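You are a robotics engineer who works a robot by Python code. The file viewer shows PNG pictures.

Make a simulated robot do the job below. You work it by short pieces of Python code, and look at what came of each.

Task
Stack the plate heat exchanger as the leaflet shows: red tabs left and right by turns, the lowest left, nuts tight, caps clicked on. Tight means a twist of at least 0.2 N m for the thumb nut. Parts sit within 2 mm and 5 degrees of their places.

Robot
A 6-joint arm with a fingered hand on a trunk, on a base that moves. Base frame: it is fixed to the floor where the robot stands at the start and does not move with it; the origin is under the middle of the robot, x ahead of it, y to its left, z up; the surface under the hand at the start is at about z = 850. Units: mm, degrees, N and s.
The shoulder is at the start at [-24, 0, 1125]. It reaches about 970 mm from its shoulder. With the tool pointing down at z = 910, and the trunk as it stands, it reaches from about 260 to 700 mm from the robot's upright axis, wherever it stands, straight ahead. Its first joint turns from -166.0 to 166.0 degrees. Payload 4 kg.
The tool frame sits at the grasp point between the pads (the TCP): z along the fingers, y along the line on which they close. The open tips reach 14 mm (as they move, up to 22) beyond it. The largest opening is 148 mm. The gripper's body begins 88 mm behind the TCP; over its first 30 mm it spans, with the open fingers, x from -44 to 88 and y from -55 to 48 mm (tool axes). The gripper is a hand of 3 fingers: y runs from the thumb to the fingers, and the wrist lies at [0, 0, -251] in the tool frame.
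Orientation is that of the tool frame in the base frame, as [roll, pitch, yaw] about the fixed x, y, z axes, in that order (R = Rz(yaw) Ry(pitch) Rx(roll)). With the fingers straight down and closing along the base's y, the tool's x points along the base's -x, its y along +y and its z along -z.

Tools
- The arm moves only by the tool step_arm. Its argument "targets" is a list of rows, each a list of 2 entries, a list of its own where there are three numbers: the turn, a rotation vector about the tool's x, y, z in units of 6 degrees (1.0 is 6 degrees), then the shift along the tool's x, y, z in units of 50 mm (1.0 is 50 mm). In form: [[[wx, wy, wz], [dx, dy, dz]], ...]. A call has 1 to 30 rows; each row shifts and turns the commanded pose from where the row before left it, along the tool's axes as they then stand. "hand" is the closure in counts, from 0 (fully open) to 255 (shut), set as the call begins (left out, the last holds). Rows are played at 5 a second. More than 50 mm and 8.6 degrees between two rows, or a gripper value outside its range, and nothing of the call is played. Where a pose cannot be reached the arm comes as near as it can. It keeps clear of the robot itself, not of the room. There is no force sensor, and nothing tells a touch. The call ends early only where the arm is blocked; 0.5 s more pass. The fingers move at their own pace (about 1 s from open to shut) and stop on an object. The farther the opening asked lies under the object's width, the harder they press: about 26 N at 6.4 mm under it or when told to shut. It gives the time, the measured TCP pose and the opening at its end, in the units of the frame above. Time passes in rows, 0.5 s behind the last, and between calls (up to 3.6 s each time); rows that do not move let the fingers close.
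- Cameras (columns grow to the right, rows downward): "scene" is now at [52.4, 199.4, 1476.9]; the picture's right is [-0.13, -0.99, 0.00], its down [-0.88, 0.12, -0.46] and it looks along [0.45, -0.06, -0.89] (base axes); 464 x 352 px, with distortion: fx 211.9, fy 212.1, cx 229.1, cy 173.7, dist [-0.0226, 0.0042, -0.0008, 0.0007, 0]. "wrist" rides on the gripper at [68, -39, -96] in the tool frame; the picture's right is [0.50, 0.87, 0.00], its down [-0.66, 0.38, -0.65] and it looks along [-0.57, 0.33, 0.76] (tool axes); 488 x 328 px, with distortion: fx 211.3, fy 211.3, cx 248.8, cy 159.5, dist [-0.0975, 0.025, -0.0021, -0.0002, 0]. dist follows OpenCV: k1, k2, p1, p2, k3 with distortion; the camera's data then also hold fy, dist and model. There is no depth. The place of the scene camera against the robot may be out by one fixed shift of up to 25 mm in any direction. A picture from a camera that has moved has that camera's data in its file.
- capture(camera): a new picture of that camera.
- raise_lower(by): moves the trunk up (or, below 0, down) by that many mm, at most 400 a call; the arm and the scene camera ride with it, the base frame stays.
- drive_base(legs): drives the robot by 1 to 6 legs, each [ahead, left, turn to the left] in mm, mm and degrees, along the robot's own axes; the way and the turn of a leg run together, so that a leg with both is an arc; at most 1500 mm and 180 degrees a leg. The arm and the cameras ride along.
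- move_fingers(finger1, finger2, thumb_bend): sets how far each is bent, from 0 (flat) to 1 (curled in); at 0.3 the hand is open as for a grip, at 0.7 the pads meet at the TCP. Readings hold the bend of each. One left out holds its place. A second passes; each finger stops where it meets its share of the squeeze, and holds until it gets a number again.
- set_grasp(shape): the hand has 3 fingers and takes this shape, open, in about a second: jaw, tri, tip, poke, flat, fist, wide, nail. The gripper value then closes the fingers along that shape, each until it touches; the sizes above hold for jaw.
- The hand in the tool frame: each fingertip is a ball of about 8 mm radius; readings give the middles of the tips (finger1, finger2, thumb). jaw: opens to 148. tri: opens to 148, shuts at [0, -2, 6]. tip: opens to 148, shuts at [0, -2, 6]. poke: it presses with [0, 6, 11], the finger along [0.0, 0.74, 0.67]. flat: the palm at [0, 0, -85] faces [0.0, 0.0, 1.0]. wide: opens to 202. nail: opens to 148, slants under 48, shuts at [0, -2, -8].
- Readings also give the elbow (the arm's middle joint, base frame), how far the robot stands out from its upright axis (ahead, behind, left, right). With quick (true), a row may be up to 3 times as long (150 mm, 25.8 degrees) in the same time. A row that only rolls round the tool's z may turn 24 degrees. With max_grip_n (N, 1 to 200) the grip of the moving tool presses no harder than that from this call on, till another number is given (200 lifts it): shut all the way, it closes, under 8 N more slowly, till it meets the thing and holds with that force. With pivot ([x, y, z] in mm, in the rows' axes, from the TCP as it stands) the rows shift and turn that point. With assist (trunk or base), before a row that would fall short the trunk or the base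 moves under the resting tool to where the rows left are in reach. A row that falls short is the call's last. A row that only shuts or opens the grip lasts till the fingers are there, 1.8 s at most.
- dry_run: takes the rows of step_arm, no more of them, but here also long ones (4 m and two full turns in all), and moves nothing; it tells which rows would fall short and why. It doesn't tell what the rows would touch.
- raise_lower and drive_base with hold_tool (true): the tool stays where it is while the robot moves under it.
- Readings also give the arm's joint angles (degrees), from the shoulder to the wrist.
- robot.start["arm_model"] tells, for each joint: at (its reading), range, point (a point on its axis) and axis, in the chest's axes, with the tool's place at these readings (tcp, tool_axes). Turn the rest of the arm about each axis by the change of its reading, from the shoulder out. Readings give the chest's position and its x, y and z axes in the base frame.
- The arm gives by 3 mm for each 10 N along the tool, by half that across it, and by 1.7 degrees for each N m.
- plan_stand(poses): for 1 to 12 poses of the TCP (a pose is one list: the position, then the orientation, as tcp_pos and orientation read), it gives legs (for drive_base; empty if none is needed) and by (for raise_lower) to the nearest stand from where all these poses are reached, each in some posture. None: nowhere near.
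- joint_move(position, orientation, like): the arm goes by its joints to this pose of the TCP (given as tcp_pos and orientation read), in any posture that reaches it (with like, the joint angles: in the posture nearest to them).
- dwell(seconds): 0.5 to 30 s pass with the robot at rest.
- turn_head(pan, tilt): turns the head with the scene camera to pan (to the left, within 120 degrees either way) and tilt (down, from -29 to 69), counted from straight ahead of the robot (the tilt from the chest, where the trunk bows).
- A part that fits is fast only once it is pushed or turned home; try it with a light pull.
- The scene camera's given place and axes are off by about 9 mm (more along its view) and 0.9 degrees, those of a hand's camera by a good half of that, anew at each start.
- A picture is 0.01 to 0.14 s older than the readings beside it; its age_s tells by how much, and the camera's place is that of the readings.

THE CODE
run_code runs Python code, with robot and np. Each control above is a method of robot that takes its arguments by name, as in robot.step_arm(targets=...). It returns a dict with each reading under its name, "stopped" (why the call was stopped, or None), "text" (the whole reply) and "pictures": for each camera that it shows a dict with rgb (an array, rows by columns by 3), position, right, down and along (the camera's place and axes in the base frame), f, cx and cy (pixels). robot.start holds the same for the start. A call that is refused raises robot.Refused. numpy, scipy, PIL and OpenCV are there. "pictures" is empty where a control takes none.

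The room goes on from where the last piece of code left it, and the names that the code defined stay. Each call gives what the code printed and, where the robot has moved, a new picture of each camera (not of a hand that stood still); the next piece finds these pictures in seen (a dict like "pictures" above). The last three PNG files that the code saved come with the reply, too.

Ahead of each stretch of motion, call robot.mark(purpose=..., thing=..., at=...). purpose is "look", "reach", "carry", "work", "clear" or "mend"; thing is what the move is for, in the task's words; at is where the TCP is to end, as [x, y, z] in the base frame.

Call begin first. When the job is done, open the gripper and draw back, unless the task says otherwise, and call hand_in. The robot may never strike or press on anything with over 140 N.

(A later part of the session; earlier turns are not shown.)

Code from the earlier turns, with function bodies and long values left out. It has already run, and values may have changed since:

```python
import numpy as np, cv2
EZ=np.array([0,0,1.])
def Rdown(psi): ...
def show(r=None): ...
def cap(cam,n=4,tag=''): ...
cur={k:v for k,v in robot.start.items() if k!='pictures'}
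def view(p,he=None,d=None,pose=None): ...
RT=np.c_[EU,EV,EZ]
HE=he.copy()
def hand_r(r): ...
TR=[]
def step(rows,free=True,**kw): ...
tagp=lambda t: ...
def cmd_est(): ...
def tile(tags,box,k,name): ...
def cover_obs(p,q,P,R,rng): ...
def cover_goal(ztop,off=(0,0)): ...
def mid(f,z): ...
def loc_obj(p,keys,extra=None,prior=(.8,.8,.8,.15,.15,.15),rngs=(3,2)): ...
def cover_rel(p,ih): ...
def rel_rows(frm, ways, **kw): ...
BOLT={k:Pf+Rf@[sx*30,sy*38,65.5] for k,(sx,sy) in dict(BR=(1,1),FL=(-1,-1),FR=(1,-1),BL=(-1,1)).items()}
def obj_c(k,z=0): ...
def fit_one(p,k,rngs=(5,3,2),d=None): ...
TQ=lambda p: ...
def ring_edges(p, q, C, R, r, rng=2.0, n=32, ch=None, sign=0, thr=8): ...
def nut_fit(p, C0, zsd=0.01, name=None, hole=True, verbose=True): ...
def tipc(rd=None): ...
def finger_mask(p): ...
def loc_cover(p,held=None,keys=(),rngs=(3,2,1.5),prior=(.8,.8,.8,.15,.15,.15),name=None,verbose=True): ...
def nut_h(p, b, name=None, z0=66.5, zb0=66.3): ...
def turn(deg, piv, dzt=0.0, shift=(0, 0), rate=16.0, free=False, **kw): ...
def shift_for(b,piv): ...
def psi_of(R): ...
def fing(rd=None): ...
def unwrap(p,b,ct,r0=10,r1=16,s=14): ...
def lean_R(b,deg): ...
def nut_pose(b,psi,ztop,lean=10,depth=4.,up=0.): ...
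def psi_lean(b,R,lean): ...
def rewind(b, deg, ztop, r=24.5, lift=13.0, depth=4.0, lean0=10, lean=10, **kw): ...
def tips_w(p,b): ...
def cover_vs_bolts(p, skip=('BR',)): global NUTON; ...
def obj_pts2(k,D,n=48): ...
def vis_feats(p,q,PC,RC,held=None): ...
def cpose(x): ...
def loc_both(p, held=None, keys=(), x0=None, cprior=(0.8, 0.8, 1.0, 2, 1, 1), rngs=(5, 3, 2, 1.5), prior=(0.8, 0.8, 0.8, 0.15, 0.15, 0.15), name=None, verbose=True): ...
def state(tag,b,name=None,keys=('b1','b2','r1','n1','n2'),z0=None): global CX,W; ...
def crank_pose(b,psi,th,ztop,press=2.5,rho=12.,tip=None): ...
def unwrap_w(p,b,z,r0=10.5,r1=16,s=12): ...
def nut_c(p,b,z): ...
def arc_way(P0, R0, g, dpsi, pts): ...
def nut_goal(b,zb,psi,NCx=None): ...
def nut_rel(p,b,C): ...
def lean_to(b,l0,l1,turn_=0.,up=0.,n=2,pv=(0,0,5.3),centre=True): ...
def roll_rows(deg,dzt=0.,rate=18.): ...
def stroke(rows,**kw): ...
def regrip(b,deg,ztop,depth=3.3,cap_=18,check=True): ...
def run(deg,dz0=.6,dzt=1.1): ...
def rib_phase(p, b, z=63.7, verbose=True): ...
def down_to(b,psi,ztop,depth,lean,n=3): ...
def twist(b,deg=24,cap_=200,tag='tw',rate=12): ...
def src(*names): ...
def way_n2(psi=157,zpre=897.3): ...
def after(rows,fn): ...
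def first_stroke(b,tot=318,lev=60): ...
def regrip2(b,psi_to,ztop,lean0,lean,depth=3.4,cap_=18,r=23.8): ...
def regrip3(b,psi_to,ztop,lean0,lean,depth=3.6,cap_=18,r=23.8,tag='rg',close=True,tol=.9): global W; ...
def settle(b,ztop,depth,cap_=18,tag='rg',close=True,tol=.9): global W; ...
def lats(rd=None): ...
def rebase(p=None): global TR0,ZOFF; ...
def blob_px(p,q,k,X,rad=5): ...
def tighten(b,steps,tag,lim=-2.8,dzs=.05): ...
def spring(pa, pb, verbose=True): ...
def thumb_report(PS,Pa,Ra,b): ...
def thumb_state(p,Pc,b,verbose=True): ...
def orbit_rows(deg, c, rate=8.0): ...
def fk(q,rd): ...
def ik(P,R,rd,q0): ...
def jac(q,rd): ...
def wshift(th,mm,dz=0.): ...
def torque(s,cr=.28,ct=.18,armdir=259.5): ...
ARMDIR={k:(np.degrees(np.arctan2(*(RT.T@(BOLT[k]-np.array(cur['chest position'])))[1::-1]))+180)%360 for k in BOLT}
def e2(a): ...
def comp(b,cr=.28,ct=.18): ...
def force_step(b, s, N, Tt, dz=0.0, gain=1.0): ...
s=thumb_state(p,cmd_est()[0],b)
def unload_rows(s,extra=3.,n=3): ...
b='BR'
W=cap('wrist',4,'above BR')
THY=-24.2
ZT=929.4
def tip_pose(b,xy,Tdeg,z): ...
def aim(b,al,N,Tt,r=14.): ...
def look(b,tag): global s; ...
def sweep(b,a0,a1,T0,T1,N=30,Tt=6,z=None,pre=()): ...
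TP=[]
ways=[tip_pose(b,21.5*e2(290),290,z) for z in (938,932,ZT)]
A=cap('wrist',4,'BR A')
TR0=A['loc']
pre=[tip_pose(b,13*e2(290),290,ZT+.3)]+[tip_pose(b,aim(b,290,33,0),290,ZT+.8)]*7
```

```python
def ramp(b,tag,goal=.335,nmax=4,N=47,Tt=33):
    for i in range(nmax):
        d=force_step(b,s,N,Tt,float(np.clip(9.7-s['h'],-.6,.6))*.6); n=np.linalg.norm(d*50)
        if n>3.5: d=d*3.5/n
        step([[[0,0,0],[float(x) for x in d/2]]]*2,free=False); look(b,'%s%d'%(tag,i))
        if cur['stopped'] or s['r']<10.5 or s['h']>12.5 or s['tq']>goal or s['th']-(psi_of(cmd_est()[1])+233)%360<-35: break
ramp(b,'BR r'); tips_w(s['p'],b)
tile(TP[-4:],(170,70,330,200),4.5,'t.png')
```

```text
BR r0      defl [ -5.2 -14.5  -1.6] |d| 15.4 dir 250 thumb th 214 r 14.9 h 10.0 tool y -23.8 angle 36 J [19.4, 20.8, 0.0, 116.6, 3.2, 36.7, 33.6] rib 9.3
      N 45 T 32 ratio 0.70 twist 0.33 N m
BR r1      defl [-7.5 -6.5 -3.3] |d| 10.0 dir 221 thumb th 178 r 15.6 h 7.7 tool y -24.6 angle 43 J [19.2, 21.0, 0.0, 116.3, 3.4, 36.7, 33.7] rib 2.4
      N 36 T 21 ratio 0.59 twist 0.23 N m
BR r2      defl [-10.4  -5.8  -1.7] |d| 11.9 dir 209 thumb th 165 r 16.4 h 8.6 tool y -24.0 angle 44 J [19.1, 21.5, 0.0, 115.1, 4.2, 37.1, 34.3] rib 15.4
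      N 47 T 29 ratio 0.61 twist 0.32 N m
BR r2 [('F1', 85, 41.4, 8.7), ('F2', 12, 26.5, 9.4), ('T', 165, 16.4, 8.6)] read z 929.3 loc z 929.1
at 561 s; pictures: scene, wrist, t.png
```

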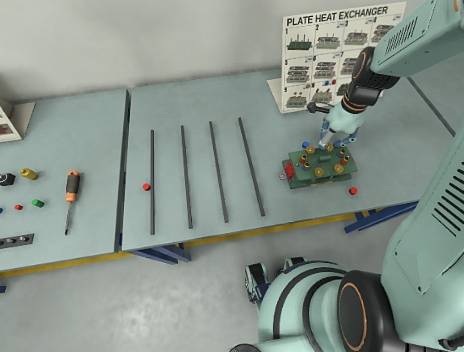

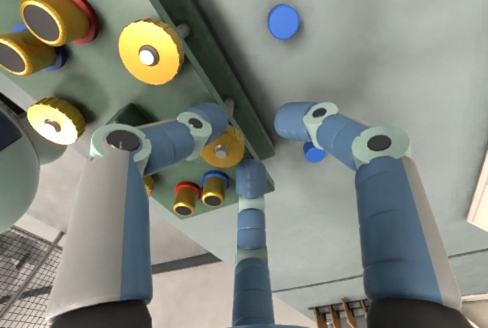

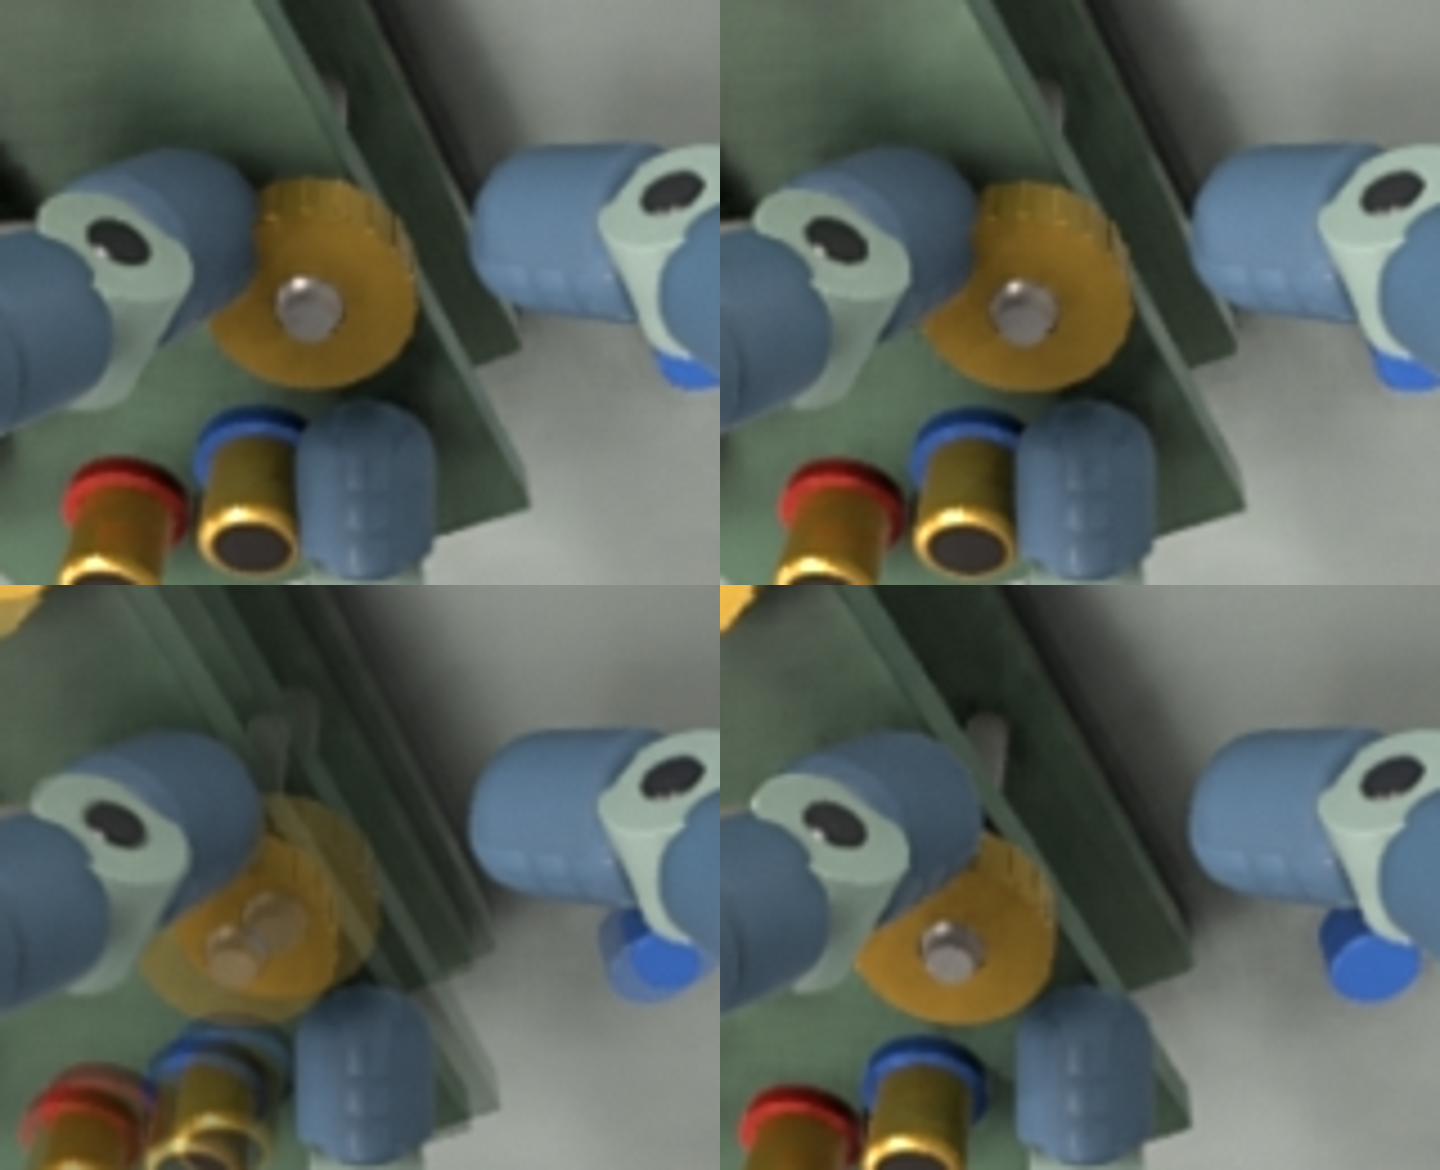

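```python
def leave_to(b0,b1,T1,dpsi,hr):
    global W,TR0,THY
    robot.mark(purpose='clear',thing='thumb nut',at=[float(x) for x in cmd_est()[0]+RT@np.r_[s['d'][:2],0]])
    step(unload_rows(s,4.),free=False)
    P0,R0=cmd_est(); P1=P0+RT@np.r_[4*e2(s['th']),0]; g=tip_pose(b1,22*e2(T1),T1,944)
    pre=[(P0+(P1-P0)*.6+[0,0,1],R0),(P1+[0,0,9],R0),(P1+[0,0,21],R0)]
    n=max(5,int(np.ceil(abs(dpsi)/8.3))); f=np.arange(1,n+1)/n; fm=np.clip(f*n/(n-1),0,1); fm=fm*fm*(3-2*fm)
    zz=np.interp(f*n,[0,1,2,n-2,n-1,n],[952,958,961,960,953,944])
    ways=pre+arc_way(P1,R0,g,dpsi,list(zip(fm,zz,f))); rows=rel_rows((P0,R0),ways)
    d=robot.dry_run(targets=rows)['text']; print(len(rows),d[:120])
    if not d.startswith('every'): return False
    robot.mark(purpose='reach',thing='thumb nut',at=[float(x) for x in np.r_[g[0][:2],ZT]])
    step(rows,free=False,hand=hand_r(hr)); show(); fing()
    W=cap('wrist',4,'above '+b1); loc_both(W,keys=['b1','b2','r1'],name='o.png',cprior=(.6,.6,.6,.6,.4,.3)); tips_w(W,b1)
    for k in BOLT:
        try: print(k,end=' '); nut_h(W,k,z0=65.)
        except Exception as e: print('-')
    print('actual-cmd',(RT.T@(W['loc'][0]-cmd_est()[0])).round(2)); TR.clear(); TR0=W['loc']; return True
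THY=-25.7; ps=psi_of(cmd_est()[1]); print(ps)
leave_to('BR','FR',123,(123-233)-ps,26.4); b='FR'
```

```text
-19.99999999999999
14 every row is in reach
fingertips at the last pose, as now bent (base frame): [[438.0, -50.0, 938.0], [399.0, -36.0, 938.
t 565.3 stopped None tcp [421.7, -32.6, 943.8] uvz [ 186.8 -138.6  943.8] ori [179.5, -0.1, -20.0] w 34.9 jaw bend [0.6, 0.6, 0.6] 
 tips [[22.6, 13.4, 6.5], [-22.9, 12.8, 6.1], [-0.1, -25.5, 6.0]] 
 q [23.8, 9.6, 0.0, 133.0, 5.1, 30.7, 118.4] base [100.6, -98.8, 36.7] chest [56.8, -128.9, 1130.4]
  r [26.3 26.2 25.5] lat [ 0.3  0.4 -0.1] centre [ 0.02  0.51  6.2  26.01] lead deg [-0.  2. -0.]
above FR d [-0.33 -1.43 -0.55 -0.08 -0.01  0.01] cover [ 0.46 -0.91 49.6   0.05  0.19 -0.03] sd [0.3  0.21 0.35 0.26 0.17 0.13] top at bolts {'BR': 49.5, 'FL': 49.7, 'FR': 49.5, 'BL': 49.7} 74 26 []
above FR [('F1', 350, 28.7, 23.1), ('F2', 250, 30.6, 23.4), ('T', 127, 19.7, 23.1)] read z 943.8 loc z 943.5
BR above FR nut top 63.91 lat 0.45 r 4.35 13.11 | bolt end 66.30 lat 0.00 r 3.00 | nut-bolt -2.39 6 17 0
   nut top in tool [ 41.91 -69.72  14.78]
FL above FR nut top 65.74 lat -0.89 r 4.70 13.08 | bolt end 67.36 lat -0.05 r 3.01 | nut-bolt -1.62 12 9 21
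   nut top in tool [-49.23 -39.13  13.07]
FR above FR nut top 64.18 lat -0.10 r 4.33 12.94 | bolt end 67.04 lat -0.04 r 3.00 | nut-bolt -2.85 32 33 32
   nut top in tool [ 1.29 -6.03 15.04]
BL above FR nut top 64.06 lat 0.41 r 4.43 13.10 | bolt end 66.99 lat 0.33 r 3.04 | nut-bolt -2.93 26 38 32
   nut top in tool [  -8.55 -101.98   14.22]
actual-cmd [ 0.   -2.5  -0.54]
at 565 s; pictures: scene, wrist, o.png
```

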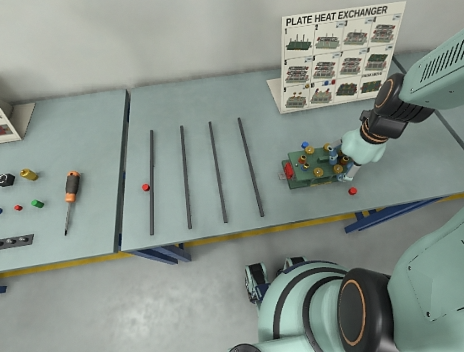

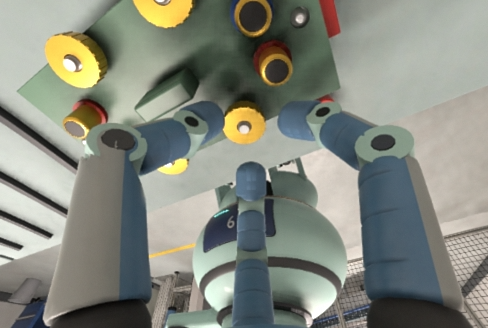

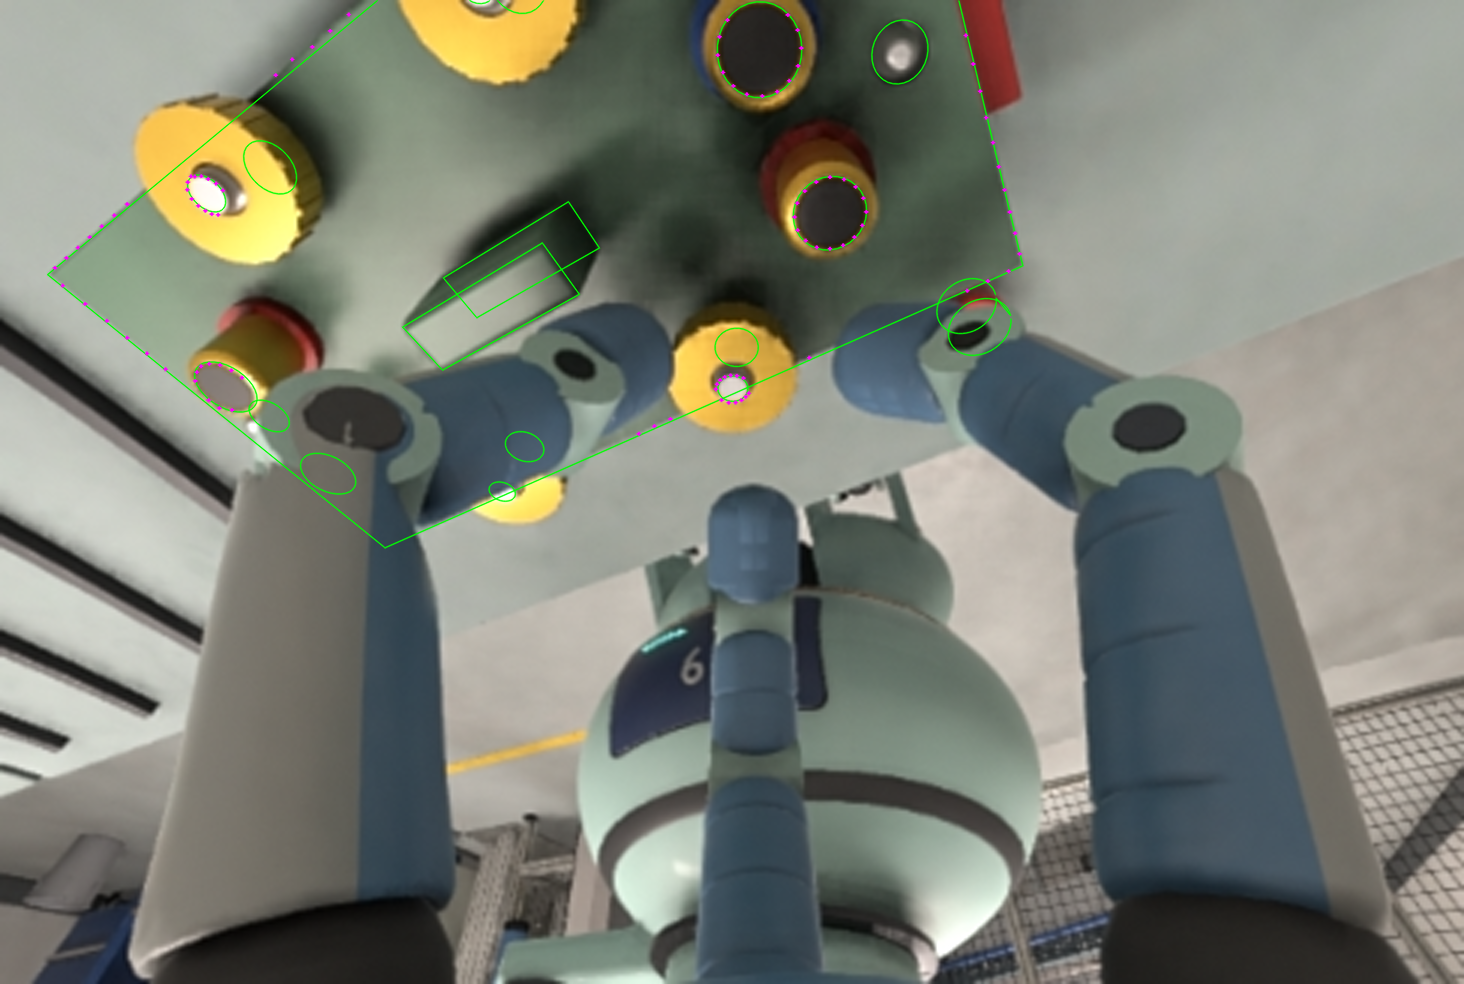

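```python
THY=-25.6; CX=np.array([.55,-.85,49.6,0,0,0.])
def thumb_down(b,al,T0,r=21.5):
    global A,TR0,TP
    ways=[tip_pose(b,r*e2(al),T0,z) for z in (940,933,ZT)]
    step(rel_rows(cmd_est(),ways),free=False)
    A=cap('wrist',4,b+' A'); loc_both(A,held=(np.array([0,-3,2.2]),15,9),keys=['b1','b2','r1']); nut_h(A,b,z0=66.); rib_phase(A,b,z=63.2); tips_w(A,b); print('off',(RT.T@(A['loc'][0]-cmd_est()[0])).round(2))
    TR.clear(); TR0=A['loc']; TP=[b+' A']
thumb_down(b,126,123)
robot.mark(purpose='work',thing='thumb nut',at=[float(x) for x in tip_pose(b,aim(b,40,30,8),75,ZT)[0]])
pre=[tip_pose(b,14*e2(129),123,ZT+.4)]+[tip_pose(b,aim(b,130,28,0),123,ZT+1.2)]*6
sweep(b,130,100,123,107,N=27,Tt=6,z=ZT+1.4,pre=pre); look(b,'FR p1a')
for i,(a0,a1,t0,t1) in enumerate([(100,80,107,95),(80,60,95,84),(60,40,84,76)]):
    if s['tq']>.24 or s['h']>12.5 or cur['stopped']: break
    sweep(b,a0,a1,t0,t1,N=29,Tt=7); look(b,'FR p1'+'bcd'[i])
tips_w(s['p'],b); tile(TP[-4:],(170,70,330,200),4.5,'t.png')
```

```text
FR A d [-0.78 -0.46  0.46  0.03 -0.    0.01] cover [ 0.49 -0.58 49.58  0.05  0.22  0.02] sd [0.34 0.22 0.42 0.27 0.18 0.15] top at bolts {'BR': 49.5, 'FL': 49.7, 'FR': 49.4, 'BL': 49.7} 77 15 []
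FR A nut top 63.65 lat -0.24 r 4.39 13.03 | bolt end 66.67 lat -0.23 r 3.04 | nut-bolt -3.02 28 38 32
   nut top in tool [ 1.24 -3.15  3.51]
FR A rib phase 17.0 quality 0.87 span 90
FR A [('F1', 355, 26.8, 10.7), ('F2', 246, 28.9, 11.1), ('T', 126, 22.6, 11.3)] read z 930.3 loc z 931.3
off [-0.82  0.86  1.94]
FR p1a     defl [-5.2  3.9 -0.9] |d| 6.5 dir 143 thumb th 116 r 17.0 h 8.6 tool y -29.7 angle 26 J [24.9, 10.7, 0.0, 135.1, 7.3, 27.3, 130.6] rib 16.0
      N 30 T 19 ratio 0.62 twist 0.22 N m
FR p1b     defl [ 2.   9.  -0.8] |d| 9.2 dir 77 thumb th 79 r 16.9 h 9.7 tool y -27.3 angle -2 J [25.1, 10.6, 0.0, 135.2, 7.3, 26.5, 142.8] rib 16.9
      N 33 T 2 ratio 0.05 twist 0.02 N m
FR p1c     defl [ 0.6 10.5 -1.4] |d| 10.6 dir 87 thumb th 72 r 15.3 h 10.2 tool y -25.3 angle 15 J [24.9, 10.5, 0.0, 135.6, 7.8, 26.2, 153.7] rib 14.7
      N 37 T 16 ratio 0.45 twist 0.18 N m
FR p1d     defl [ 0.3 12.1 -0.9] |d| 12.1 dir 88 thumb th 66 r 17.6 h 10.3 tool y -27.5 angle 22 J [24.6, 10.2, 0.0, 135.8, 7.3, 26.1, 162.2] rib 15.4
      N 40 T 25 ratio 0.62 twist 0.29 N m
FR p1d [('F1', 304, 34.9, 9.2), ('F2', 215, 30.3, 9.4), ('T', 66, 17.6, 10.3)] read z 929.2 loc z 929.9
at 572 s; pictures: scene, wrist, t.png
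```

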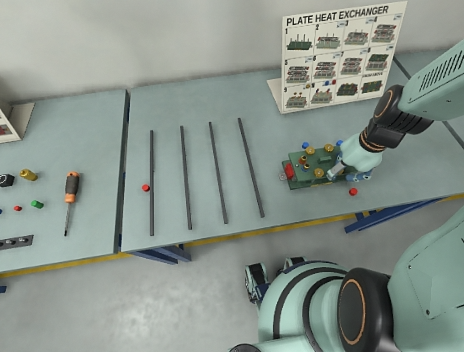

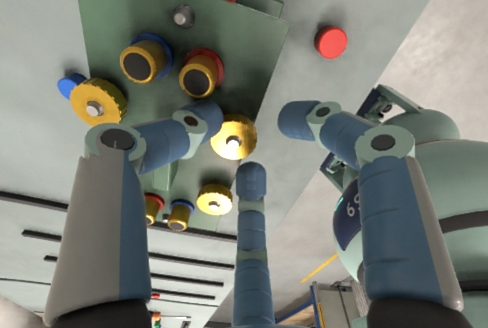

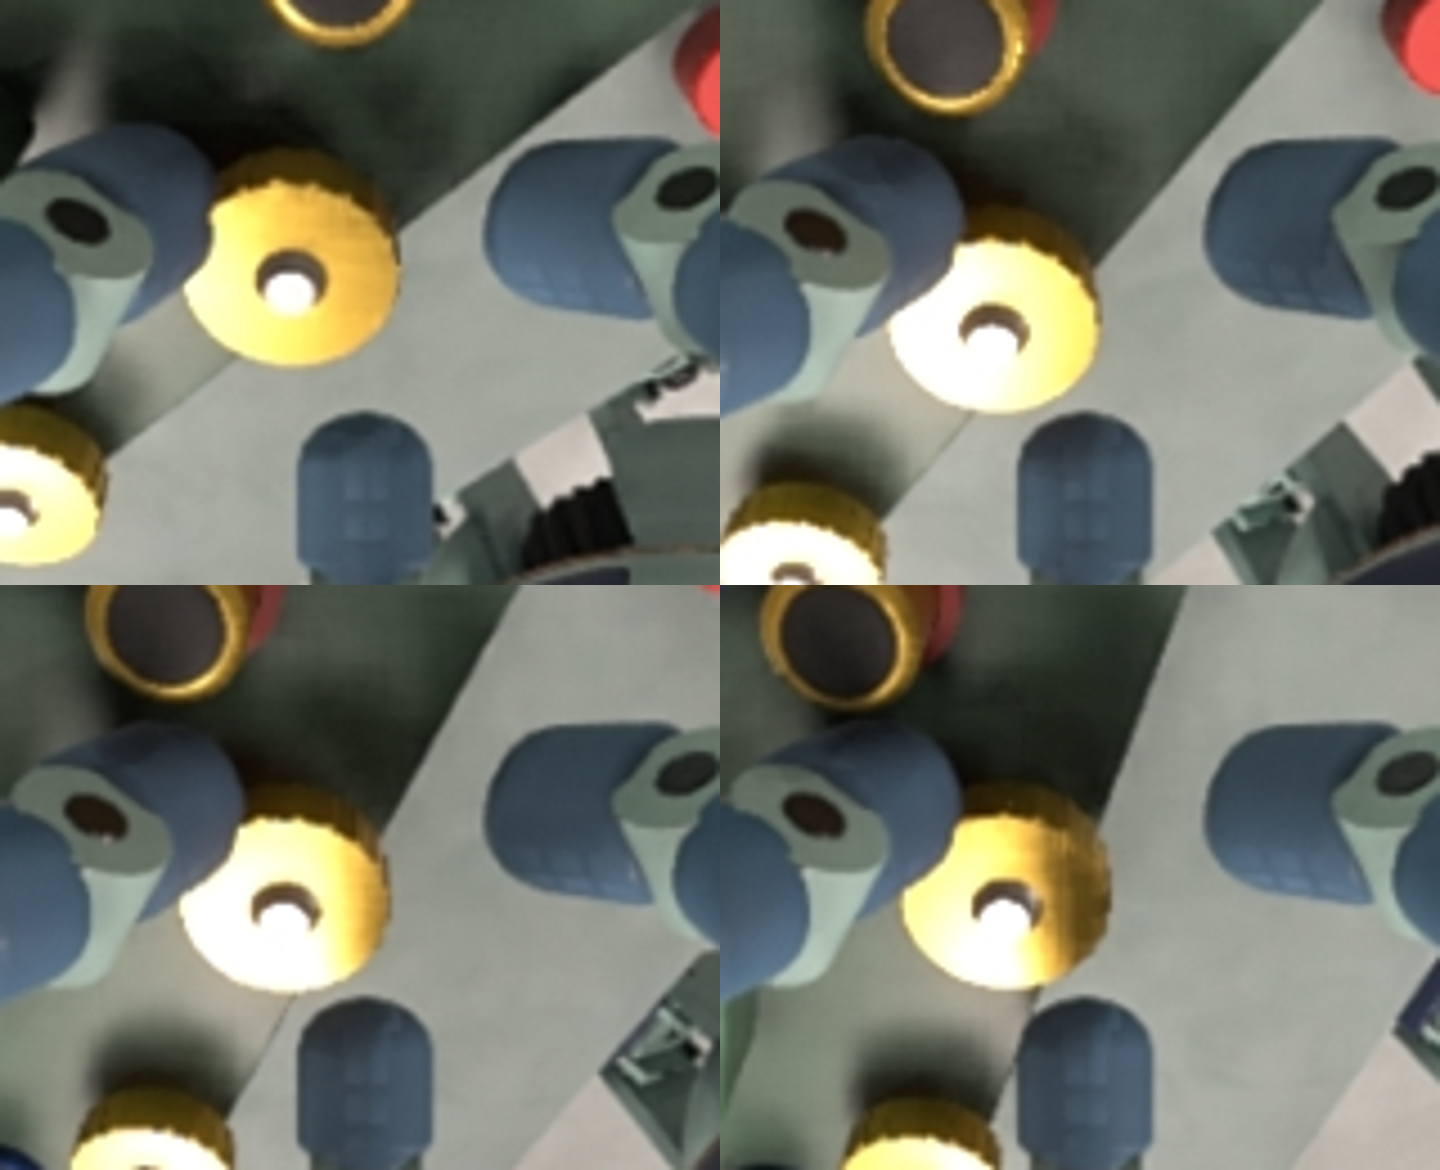

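```python
ramp(b,'FR r',goal=.36,nmax=3,N=53,Tt=34); tips_w(s['p'],b)
tile(TP[-4:],(170,70,330,200),4.5,'t.png')
```

```text
FR r0      defl [ 7.5 10.1 -0.4] |d| 12.6 dir 53 thumb th 30 r 15.8 h 10.7 tool y -24.7 angle 23 J [25.5, 10.0, 0.0, 136.2, 7.1, 26.0, 162.5] rib 2.6
      N 45 T 13 ratio 0.28 twist 0.14 N m
FR r0 [('F1', 307, 43.7, 9.5), ('F2', 232, 28.7, 9.5), ('T', 29, 15.8, 10.7)] read z 929.0 loc z 930.1
at 573 s; pictures: scene, wrist, t.png
```

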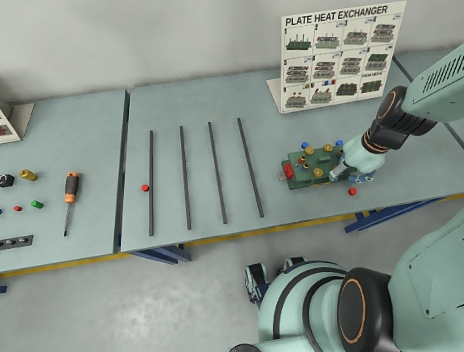

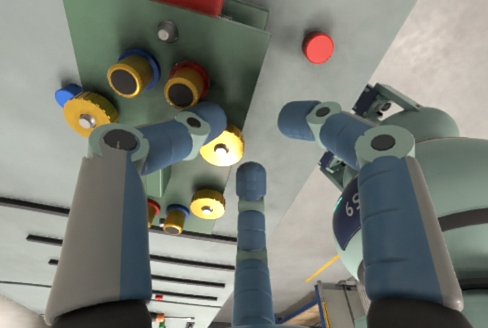

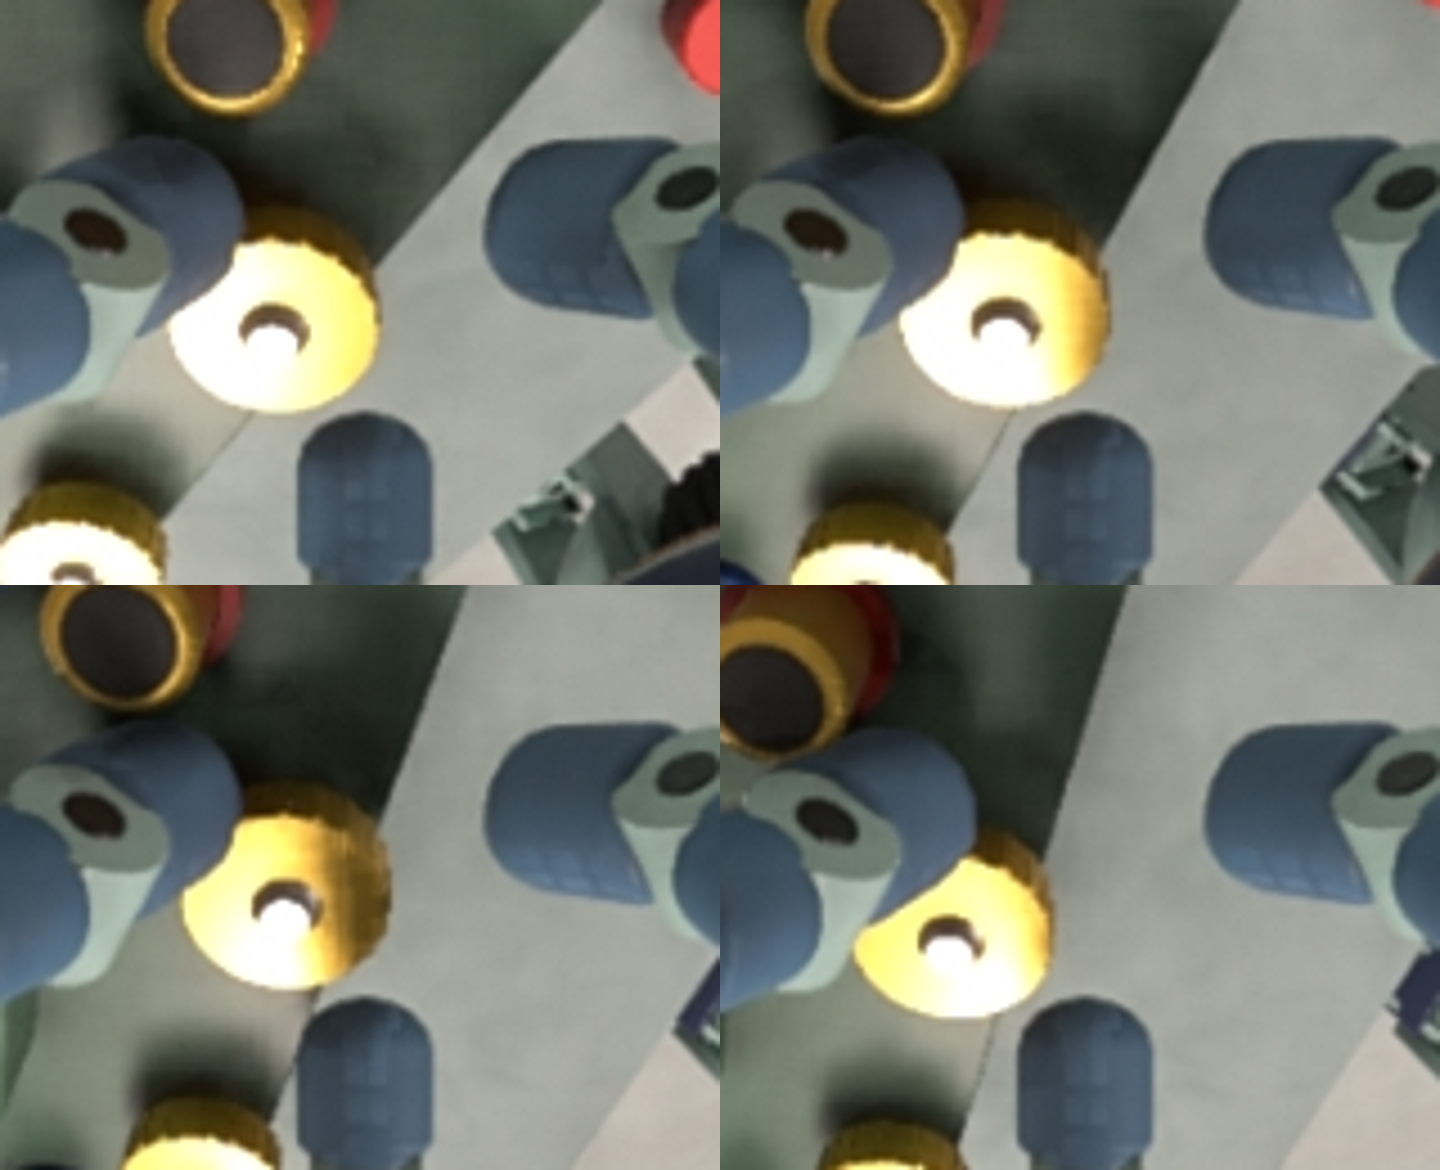

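```python
import io,contextlib,re
FD={'BL tpA':None,'BL tp+0':(.9,-2.9),'BL tp+16':(2.6,-5),'BL tp+32':(2.7,-7.2),'BL tp+48':(-.9,-6.6),'BL tp+59':(-.7,-5),'BL tp+70':(-.4,-6.4),'BL tp+81':(0,-7.2),'BL tp+92':(0,-7.8),'BL tq0':(.1,-8.8),'BL tq1':(-2.5,-4.8),'BL tr':(-4,-6.2),'BL tr1':(-4.9,-8.8),'BL ts0':(-6.8,-10.2),'BL ts2':(-6.9,-12.7),'BL unl':(-4.2,-5.9),
'BR A':None,'BR p1a':(.8,-8.8),'BR p1b':(-.5,-10.5),'BR p1c':(-1.7,-10.9),'BR p1d':(-3.7,-11.5),'BR p1e':(-4.1,-12.9),'BR p1g':(-5.6,-13.5),'BR r0':(-5.2,-14.5),'BR r2':(-10.4,-5.8),
'FR A':None,'FR p1a':(-5.2,3.9),'FR p1b':(2,9),'FR p1c':(.6,10.5),'FR p1d':(.3,12.1),'FR r0':(7.5,10.1)}
for t,d in FD.items():
    p=tagp(t); k=t[:2]; f=io.StringIO()
    with contextlib.redirect_stdout(f): nut_h(p,k,z0=66.)
    m=[float(x) for x in re.findall(r'-?\d+\.\d+',f.getvalue().split('nut top')[1])]
    q=view(p,HE,p['d3']); vd=BOLT[k]-q['position']; vd[2]=0; vd/=np.linalg.norm(vd); lat=np.cross(EZ,vd)
    F=np.zeros(2) if d is None else -np.linalg.solve(comp(k),np.array(d)); Fw=RT@np.r_[F,0]
    print(t.ljust(10),'F lat %5.1f along %5.1f'%(Fw@lat,Fw@vd),'| nut-bolt lat %.2f'%(m[1]-m[5]),'height %.2f'%m[7],'r',m[2],m[3],m[6])
```

```text
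BL tpA     F lat   0.0 along   0.0 | nut-bolt lat -0.04 height -3.29 r 4.45 13.17 2.95
BL tp+0    F lat  10.9 along   5.9 | nut-bolt lat -0.05 height -3.21 r 4.44 13.13 2.99
BL tp+16   F lat  24.9 along   2.0 | nut-bolt lat 0.02 height -3.24 r 4.42 13.22 2.98
BL tp+32   F lat  32.2 along  -1.4 | nut-bolt lat -0.04 height -3.38 r 4.42 13.22 2.98
BL tp+48   F lat  22.6 along   7.6 | nut-bolt lat -0.04 height -3.36 r 4.38 13.25 2.96
BL tp+59   F lat  17.9 along   2.4 | nut-bolt lat -0.08 height -3.52 r 4.44 13.33 2.98
BL tp+70   F lat  22.8 along  -3.7 | nut-bolt lat -0.07 height -3.42 r 4.45 13.27 2.93
BL tp+81   F lat  23.8 along -11.2 | nut-bolt lat -0.03 height -3.08 r 4.54 13.12 2.96
BL tp+92   F lat  22.8 along -17.1 | nut-bolt lat -0.03 height -3.31 r 4.44 13.29 2.93
BL tq0     F lat  25.5 along -19.7 | nut-bolt lat -0.08 height -3.36 r 4.41 13.25 2.94
BL tq1     F lat  20.4 along   0.9 | nut-bolt lat -0.02 height -3.22 r 4.41 13.3 2.96
BL tr      F lat  28.7 along   3.7 | nut-bolt lat -0.21 height -3.44 r 4.39 13.33 2.97
BL tr1     F lat  38.4 along   1.8 | nut-bolt lat -0.17 height -3.14 r 4.39 13.29 3.03
BL ts0     F lat  47.9 along   6.6 | nut-bolt lat -0.14 height -3.15 r 4.37 13.26 2.98
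BL ts2     F lat  55.0 along  -0.4 | nut-bolt lat 0.01 height -3.07 r 4.48 13.22 2.98
BL unl     F lat  27.6 along   8.6 | nut-bolt lat -0.09 height -3.30 r 4.42 13.24 2.97
BR A       F lat   0.0 along   0.0 | nut-bolt lat -0.02 height -3.25 r 4.35 13.19 2.94
BR p1a     F lat  34.2 along   6.6 | nut-bolt lat -0.02 height -3.19 r 4.44 13.18 2.99
BR p1b     F lat  39.1 along   4.4 | nut-bolt lat -0.08 height -3.41 r 4.36 13.29 2.98
BR p1c     F lat  40.1 along   0.3 | nut-bolt lat -0.07 height -3.27 r 4.49 13.23 2.99
BR p1d     F lat  43.1 along  -0.4 | nut-bolt lat -0.13 height -3.22 r 4.54 13.35 2.97
BR p1e     F lat  47.7 along  -8.1 | nut-bolt lat -0.05 height -3.43 r 4.46 13.3 2.96
BR p1g     F lat  52.1 along  -5.4 | nut-bolt lat 0.01 height -3.19 r 4.5 13.27 2.99
BR r0      F lat  54.1 along -10.3 | nut-bolt lat 0.01 height -3.17 r 4.5 13.23 2.97
BR r2      F lat  44.9 along  31.4 | nut-bolt lat -0.03 height -3.20 r 4.4 13.21 3.03
FR A       F lat   0.0 along   0.0 | nut-bolt lat -0.01 height -3.02 r 4.39 13.03 3.04
FR p1a     F lat  33.8 along -10.3 | nut-bolt lat 0.02 height -2.95 r 4.21 13.14 3.02
FR p1b     F lat  27.4 along  19.3 | nut-bolt lat 0.08 height -0.43 r 2.97 12.74 3.08
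FR p1c     F lat  39.3 along   8.2 | nut-bolt lat -1.48 height 0.90 r 4.14 13.01 2.95
FR p1d     F lat  46.7 along   1.2 | nut-bolt lat -0.42 height -2.38 r 4.6 13.1 3.14
FR r0      F lat  31.5 along  34.9 | nut-bolt lat 0.13 height -1.84 r 4.33 13.08 3.1
at 573 s; pictures: none, as the robot has not moved
```

```python
def ramp(b,tag,goal=.335,nmax=4,N=47,Tt=33,mx=2.6):
    th0=s['th']
    for i in range(nmax):
        d=force_step(b,s,N,Tt,float(np.clip(9.7-s['h'],-.6,.6))*.6); n=np.linalg.norm(d*50)
        if n>mx: d=d*mx/n
        step([[[0,0,0],[float(x) for x in d/2]]]*2,free=False); look(b,'%s%d'%(tag,i))
        if cur['stopped'] or s['r']<10.5 or s['h']>12.5 or s['tq']>goal or (th0-s['th']+180)%360-180>22: break
ramp(b,'FR s',goal=.33,nmax=3,N=56,Tt=33); tips_w(s['p'],b)
tile(TP[-4:],(170,70,330,200),4.5,'t.png')
```

```text
FR s0      defl [ 7.4 10.7 -0. ] |d| 13.0 dir 55 thumb th 28 r 15.9 h 10.9 tool y -26.4 angle 28 J [25.6, 9.8, 0.0, 136.6, 7.1, 25.7, 162.4] rib 2.3
      N 45 T 17 ratio 0.38 twist 0.19 N m
FR s1      defl [ 8.  12.6 -0.2] |d| 14.9 dir 57 thumb th 25 r 15.8 h 10.6 tool y -26.4 angle 32 J [25.7, 9.6, 0.0, 136.9, 7.2, 25.5, 162.3] rib 2.2
      N 49 T 24 ratio 0.49 twist 0.26 N m
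FR s2      defl [ 8.8 14.2  0.3] |d| 16.7 dir 58 thumb th 26 r 16.5 h 10.3 tool y -27.8 angle 32 J [25.8, 9.5, 0.0, 137.2, 7.3, 25.3, 162.2] rib 1.0
      N 54 T 28 ratio 0.51 twist 0.31 N m
FR s2 [('F1', 304, 46.4, 9.5), ('F2', 235, 31.6, 9.5), ('T', 25, 16.5, 10.3)] read z 931.2 loc z 930.2
at 575 s; pictures: scene, wrist, t.png
```

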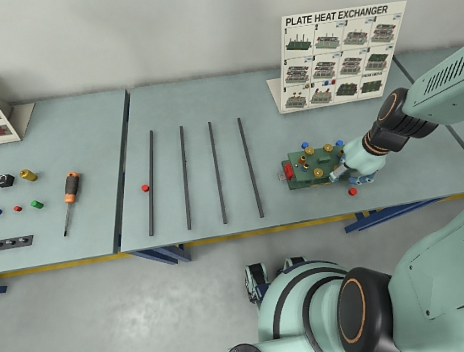

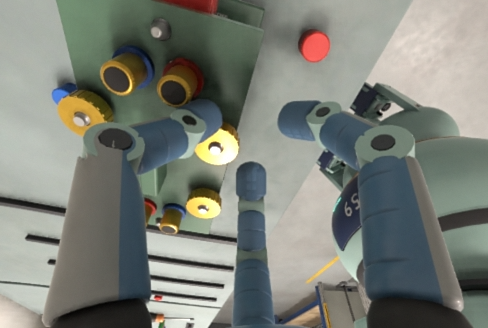

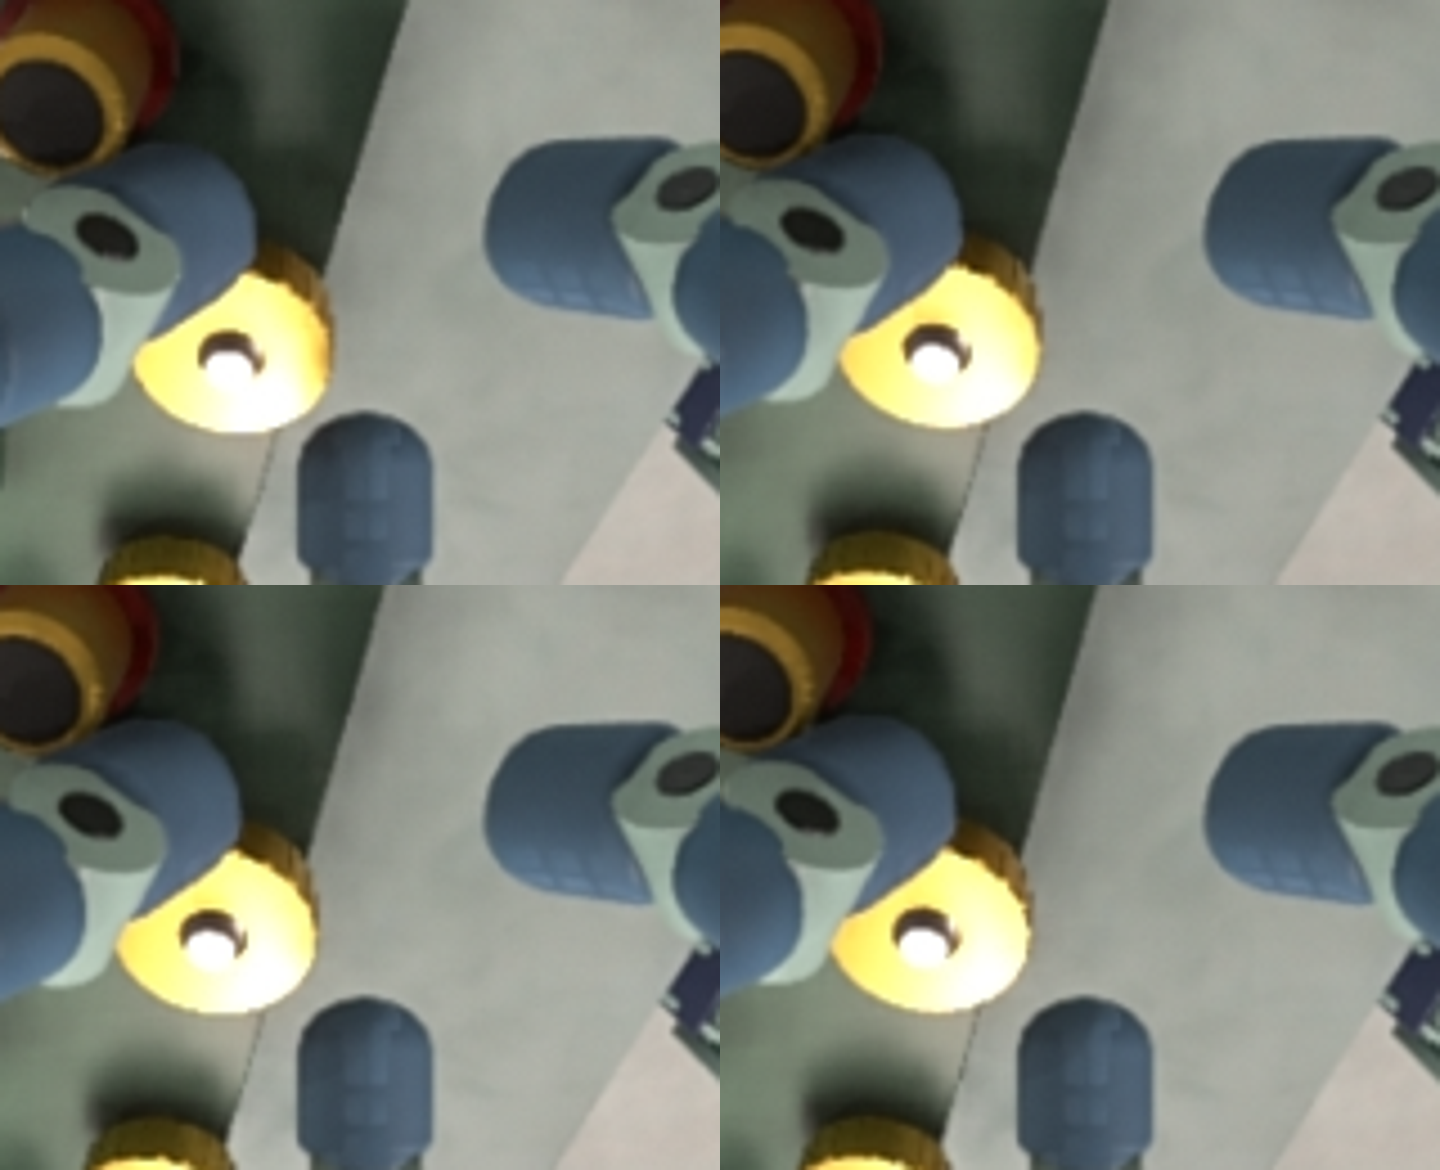

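```python
step([[[0,0,0],[float(x) for x in wshift(s['th']-90,1.3)]]],free=False); look(b,'FR s3')
THYold=THY; ps=psi_of(cmd_est()[1]); print(ps); THY=-24.2
leave_to('FR','FL',108,((108-233)-ps+180)%360-180,24.6); b='FL'; rib_phase(W,'FR',z=63.4)
```

```text
FR s3      defl [ 1.2 -2.4 -1.1] |d| 2.7 dir 297 thumb th 282 r 22.2 h 12.7 tool y -16.3 angle 15 J [26.2, 9.0, 0.0, 138.6, 7.6, 26.0, 160.7] rib 11.0
      N 12 T 6 ratio 0.50 twist 0.08 N m
-157.0
8 every row is in reach
fingertips at the last pose, as now bent (base frame): [[398.0, -6.0, 937.0], [362.0, 20.0, 937.0]
t 580.3 stopped None tcp [387.4, 17.3, 942.7] uvz [ 126.3 -136.   942.7] ori [179.9, 0.2, -35.5] w 31.8 jaw bend [0.62, 0.62, 0.61] 
 tips [[19.8, 11.3, 6.3], [-20.0, 11.6, 6.4], [-0.7, -24.1, 5.6]] 
 q [14.1, 7.6, 0.0, 136.2, 4.0, 29.0, 144.4] base [100.6, -98.8, 36.7] chest [57.1, -129.4, 1128.8]
  r [22.8 23.1 24.1] lat [-0.1 -0.  -0.7] centre [-0.19 -0.76  6.1  23.35] lead deg [ 1. -2. -1.]
above FL d [-0.01 -1.34 -0.17 -0.06  0.01  0.01] cover [ 0.82 -0.58 49.87  0.    0.13  0.02] sd [0.31 0.21 0.37 0.29 0.25 0.16] top at bolts {'BR': 49.8, 'FL': 49.9, 'FR': 49.8, 'BL': 49.9} 39 38 ['r1']
above FL [('F1', 343, 25.0, 21.8), ('F2', 234, 23.7, 21.8), ('T', 106, 21.6, 22.4)] read z 942.7 loc z 942.2
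BR above FL nut top 65.00 lat 0.00 r 4.40 13.10 | bolt end 66.30 lat 0.00 r 3.00 | nut-bolt -1.30 0 0 0
   nut top in tool [ 78.69 -57.58  12.61]
FL above FL nut top 63.90 lat 0.29 r 4.26 12.89 | bolt end 66.54 lat 0.21 r 3.00 | nut-bolt -2.64 32 31 32
   nut top in tool [-0.84 -2.3  14.09]
FR above FL nut top 63.86 lat 0.33 r 4.47 13.01 | bolt end 66.71 lat 0.32 r 2.96 | nut-bolt -2.85 32 38 32
   nut top in tool [56.7  15.11 13.98]
BL above FL nut top 63.47 lat -0.00 r 4.50 13.13 | bolt end 66.28 lat -0.00 r 3.00 | nut-bolt -2.81 32 36 32
   nut top in tool [ 21.34 -75.2   14.29]
actual-cmd [ 1.06 -0.   -1.82]
above FL rib phase 17.7 quality 0.90 span 90
at 580 s; pictures: scene, wrist, o.png
```

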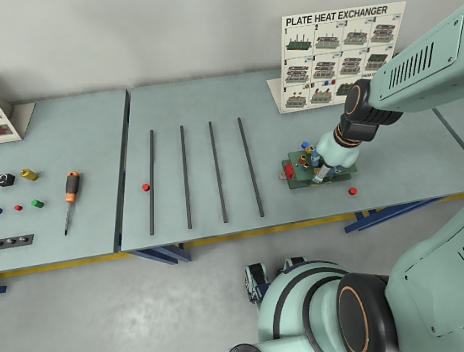

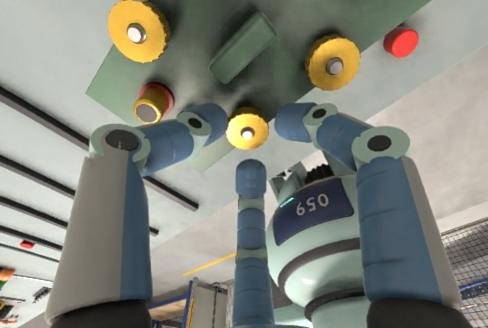

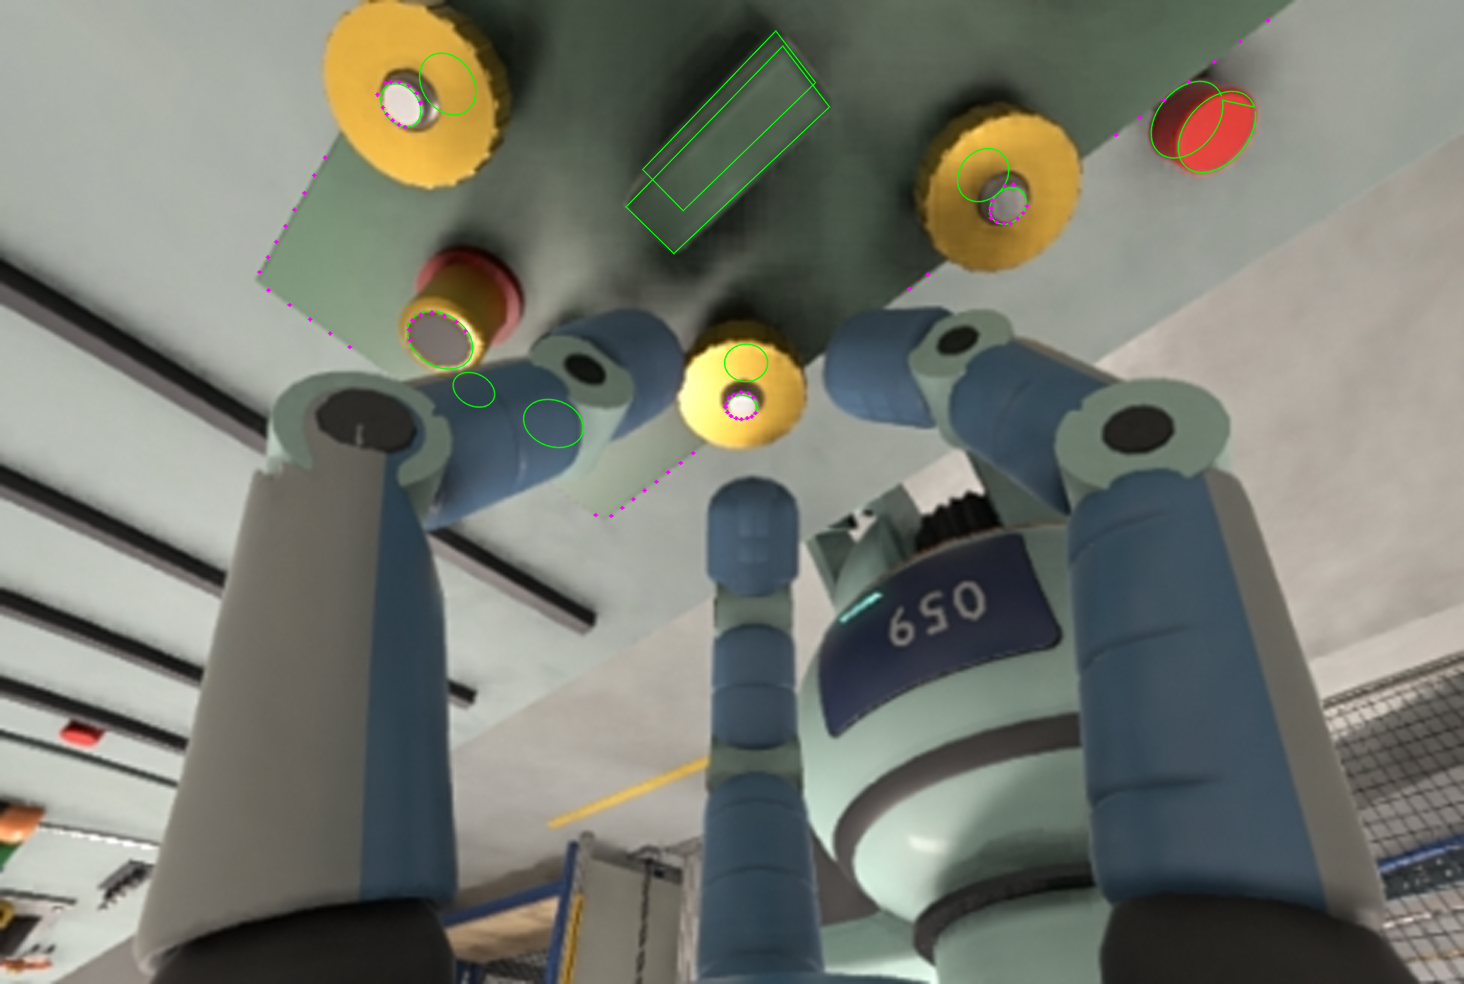

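```python
thumb_down(b,110,108)
robot.mark(purpose='work',thing='thumb nut',at=[float(x) for x in tip_pose(b,aim(b,50,30,8),85,ZT)[0]])
pre=[tip_pose(b,14*e2(113),108,ZT+.6)]+[tip_pose(b,aim(b,114,33,0),108,ZT+1.8)]*8
sweep(b,114,94,108,101,N=32,Tt=5,z=ZT+1.9,pre=pre); look(b,'FL p1a')
for i,(a0,a1,t0,t1) in enumerate([(94,76,101,94),(76,58,94,88),(58,42,88,84)]):
    if s['tq']>.24 or s['h']>12.5 or cur['stopped']: break
    sweep(b,a0,a1,t0,t1,N=33,Tt=7); look(b,'FL p1'+'bcd'[i])
tips_w(s['p'],b); tile(TP[-4:],(170,70,330,200),4.5,'t.png')
```

```text
FL A d [ 0.17 -0.47  0.87 -0.09 -0.03  0.06] cover [ 0.8  -0.59 49.73  0.06  0.1  -0.07] sd [0.35 0.28 0.47 0.29 0.34 0.21] top at bolts {'BR': 49.7, 'FL': 49.7, 'FR': 49.6, 'BL': 49.8} 35 27 ['r1']
FL A nut top 63.77 lat -0.02 r 4.39 13.09 | bolt end 66.73 lat 0.04 r 2.99 | nut-bolt -2.97 28 29 32
   nut top in tool [ 0.91 -2.38  1.8 ]
FL A rib phase 3.8 quality 0.93 span 90
FL A [('F1', 342, 23.3, 9.5), ('F2', 232, 25.1, 9.1), ('T', 112, 21.8, 10.1)] read z 928.8 loc z 929.7
off [-0.27  0.28  0.35]
FL p1a     defl [-0.5  8.2 -0. ] |d| 8.2 dir 93 thumb th 95 r 16.4 h 10.6 tool y -26.9 angle -2 J [15.2, 7.9, 0.0, 138.9, 5.5, 25.1, 148.4] rib 4.0
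      N 31 T 3 ratio 0.11 twist 0.04 N m
FL p1b     defl [0.7 9.9 0. ] |d| 10.0 dir 86 thumb th 78 r 17.1 h 11.6 tool y -26.6 angle 8 J [15.3, 7.9, 0.0, 138.8, 5.2, 25.2, 155.4] rib 15.0
      N 35 T 8 ratio 0.22 twist 0.09 N m
FL p1c     defl [ 1.7 10.7  0.3] |d| 10.8 dir 81 thumb th 68 r 15.7 h 11.2 tool y -25.1 angle 13 J [15.2, 7.7, 0.0, 139.0, 4.8, 24.9, 161.7] rib 8.6
      N 37 T 10 ratio 0.27 twist 0.11 N m
FL p1d     defl [ 2.2 12.3  0.6] |d| 12.5 dir 80 thumb th 62 r 16.7 h 11.5 tool y -25.1 angle 18 J [15.5, 7.7, 0.0, 139.0, 5.4, 25.2, 165.0] rib 2.5
      N 42 T 15 ratio 0.35 twist 0.17 N m
FL p1d [('F1', 316, 33.8, 11.3), ('F2', 232, 25.0, 11.2), ('T', 61, 16.7, 11.5)] read z 932.1 loc z 931.9
at 586 s; pictures: scene, wrist, t.png
```

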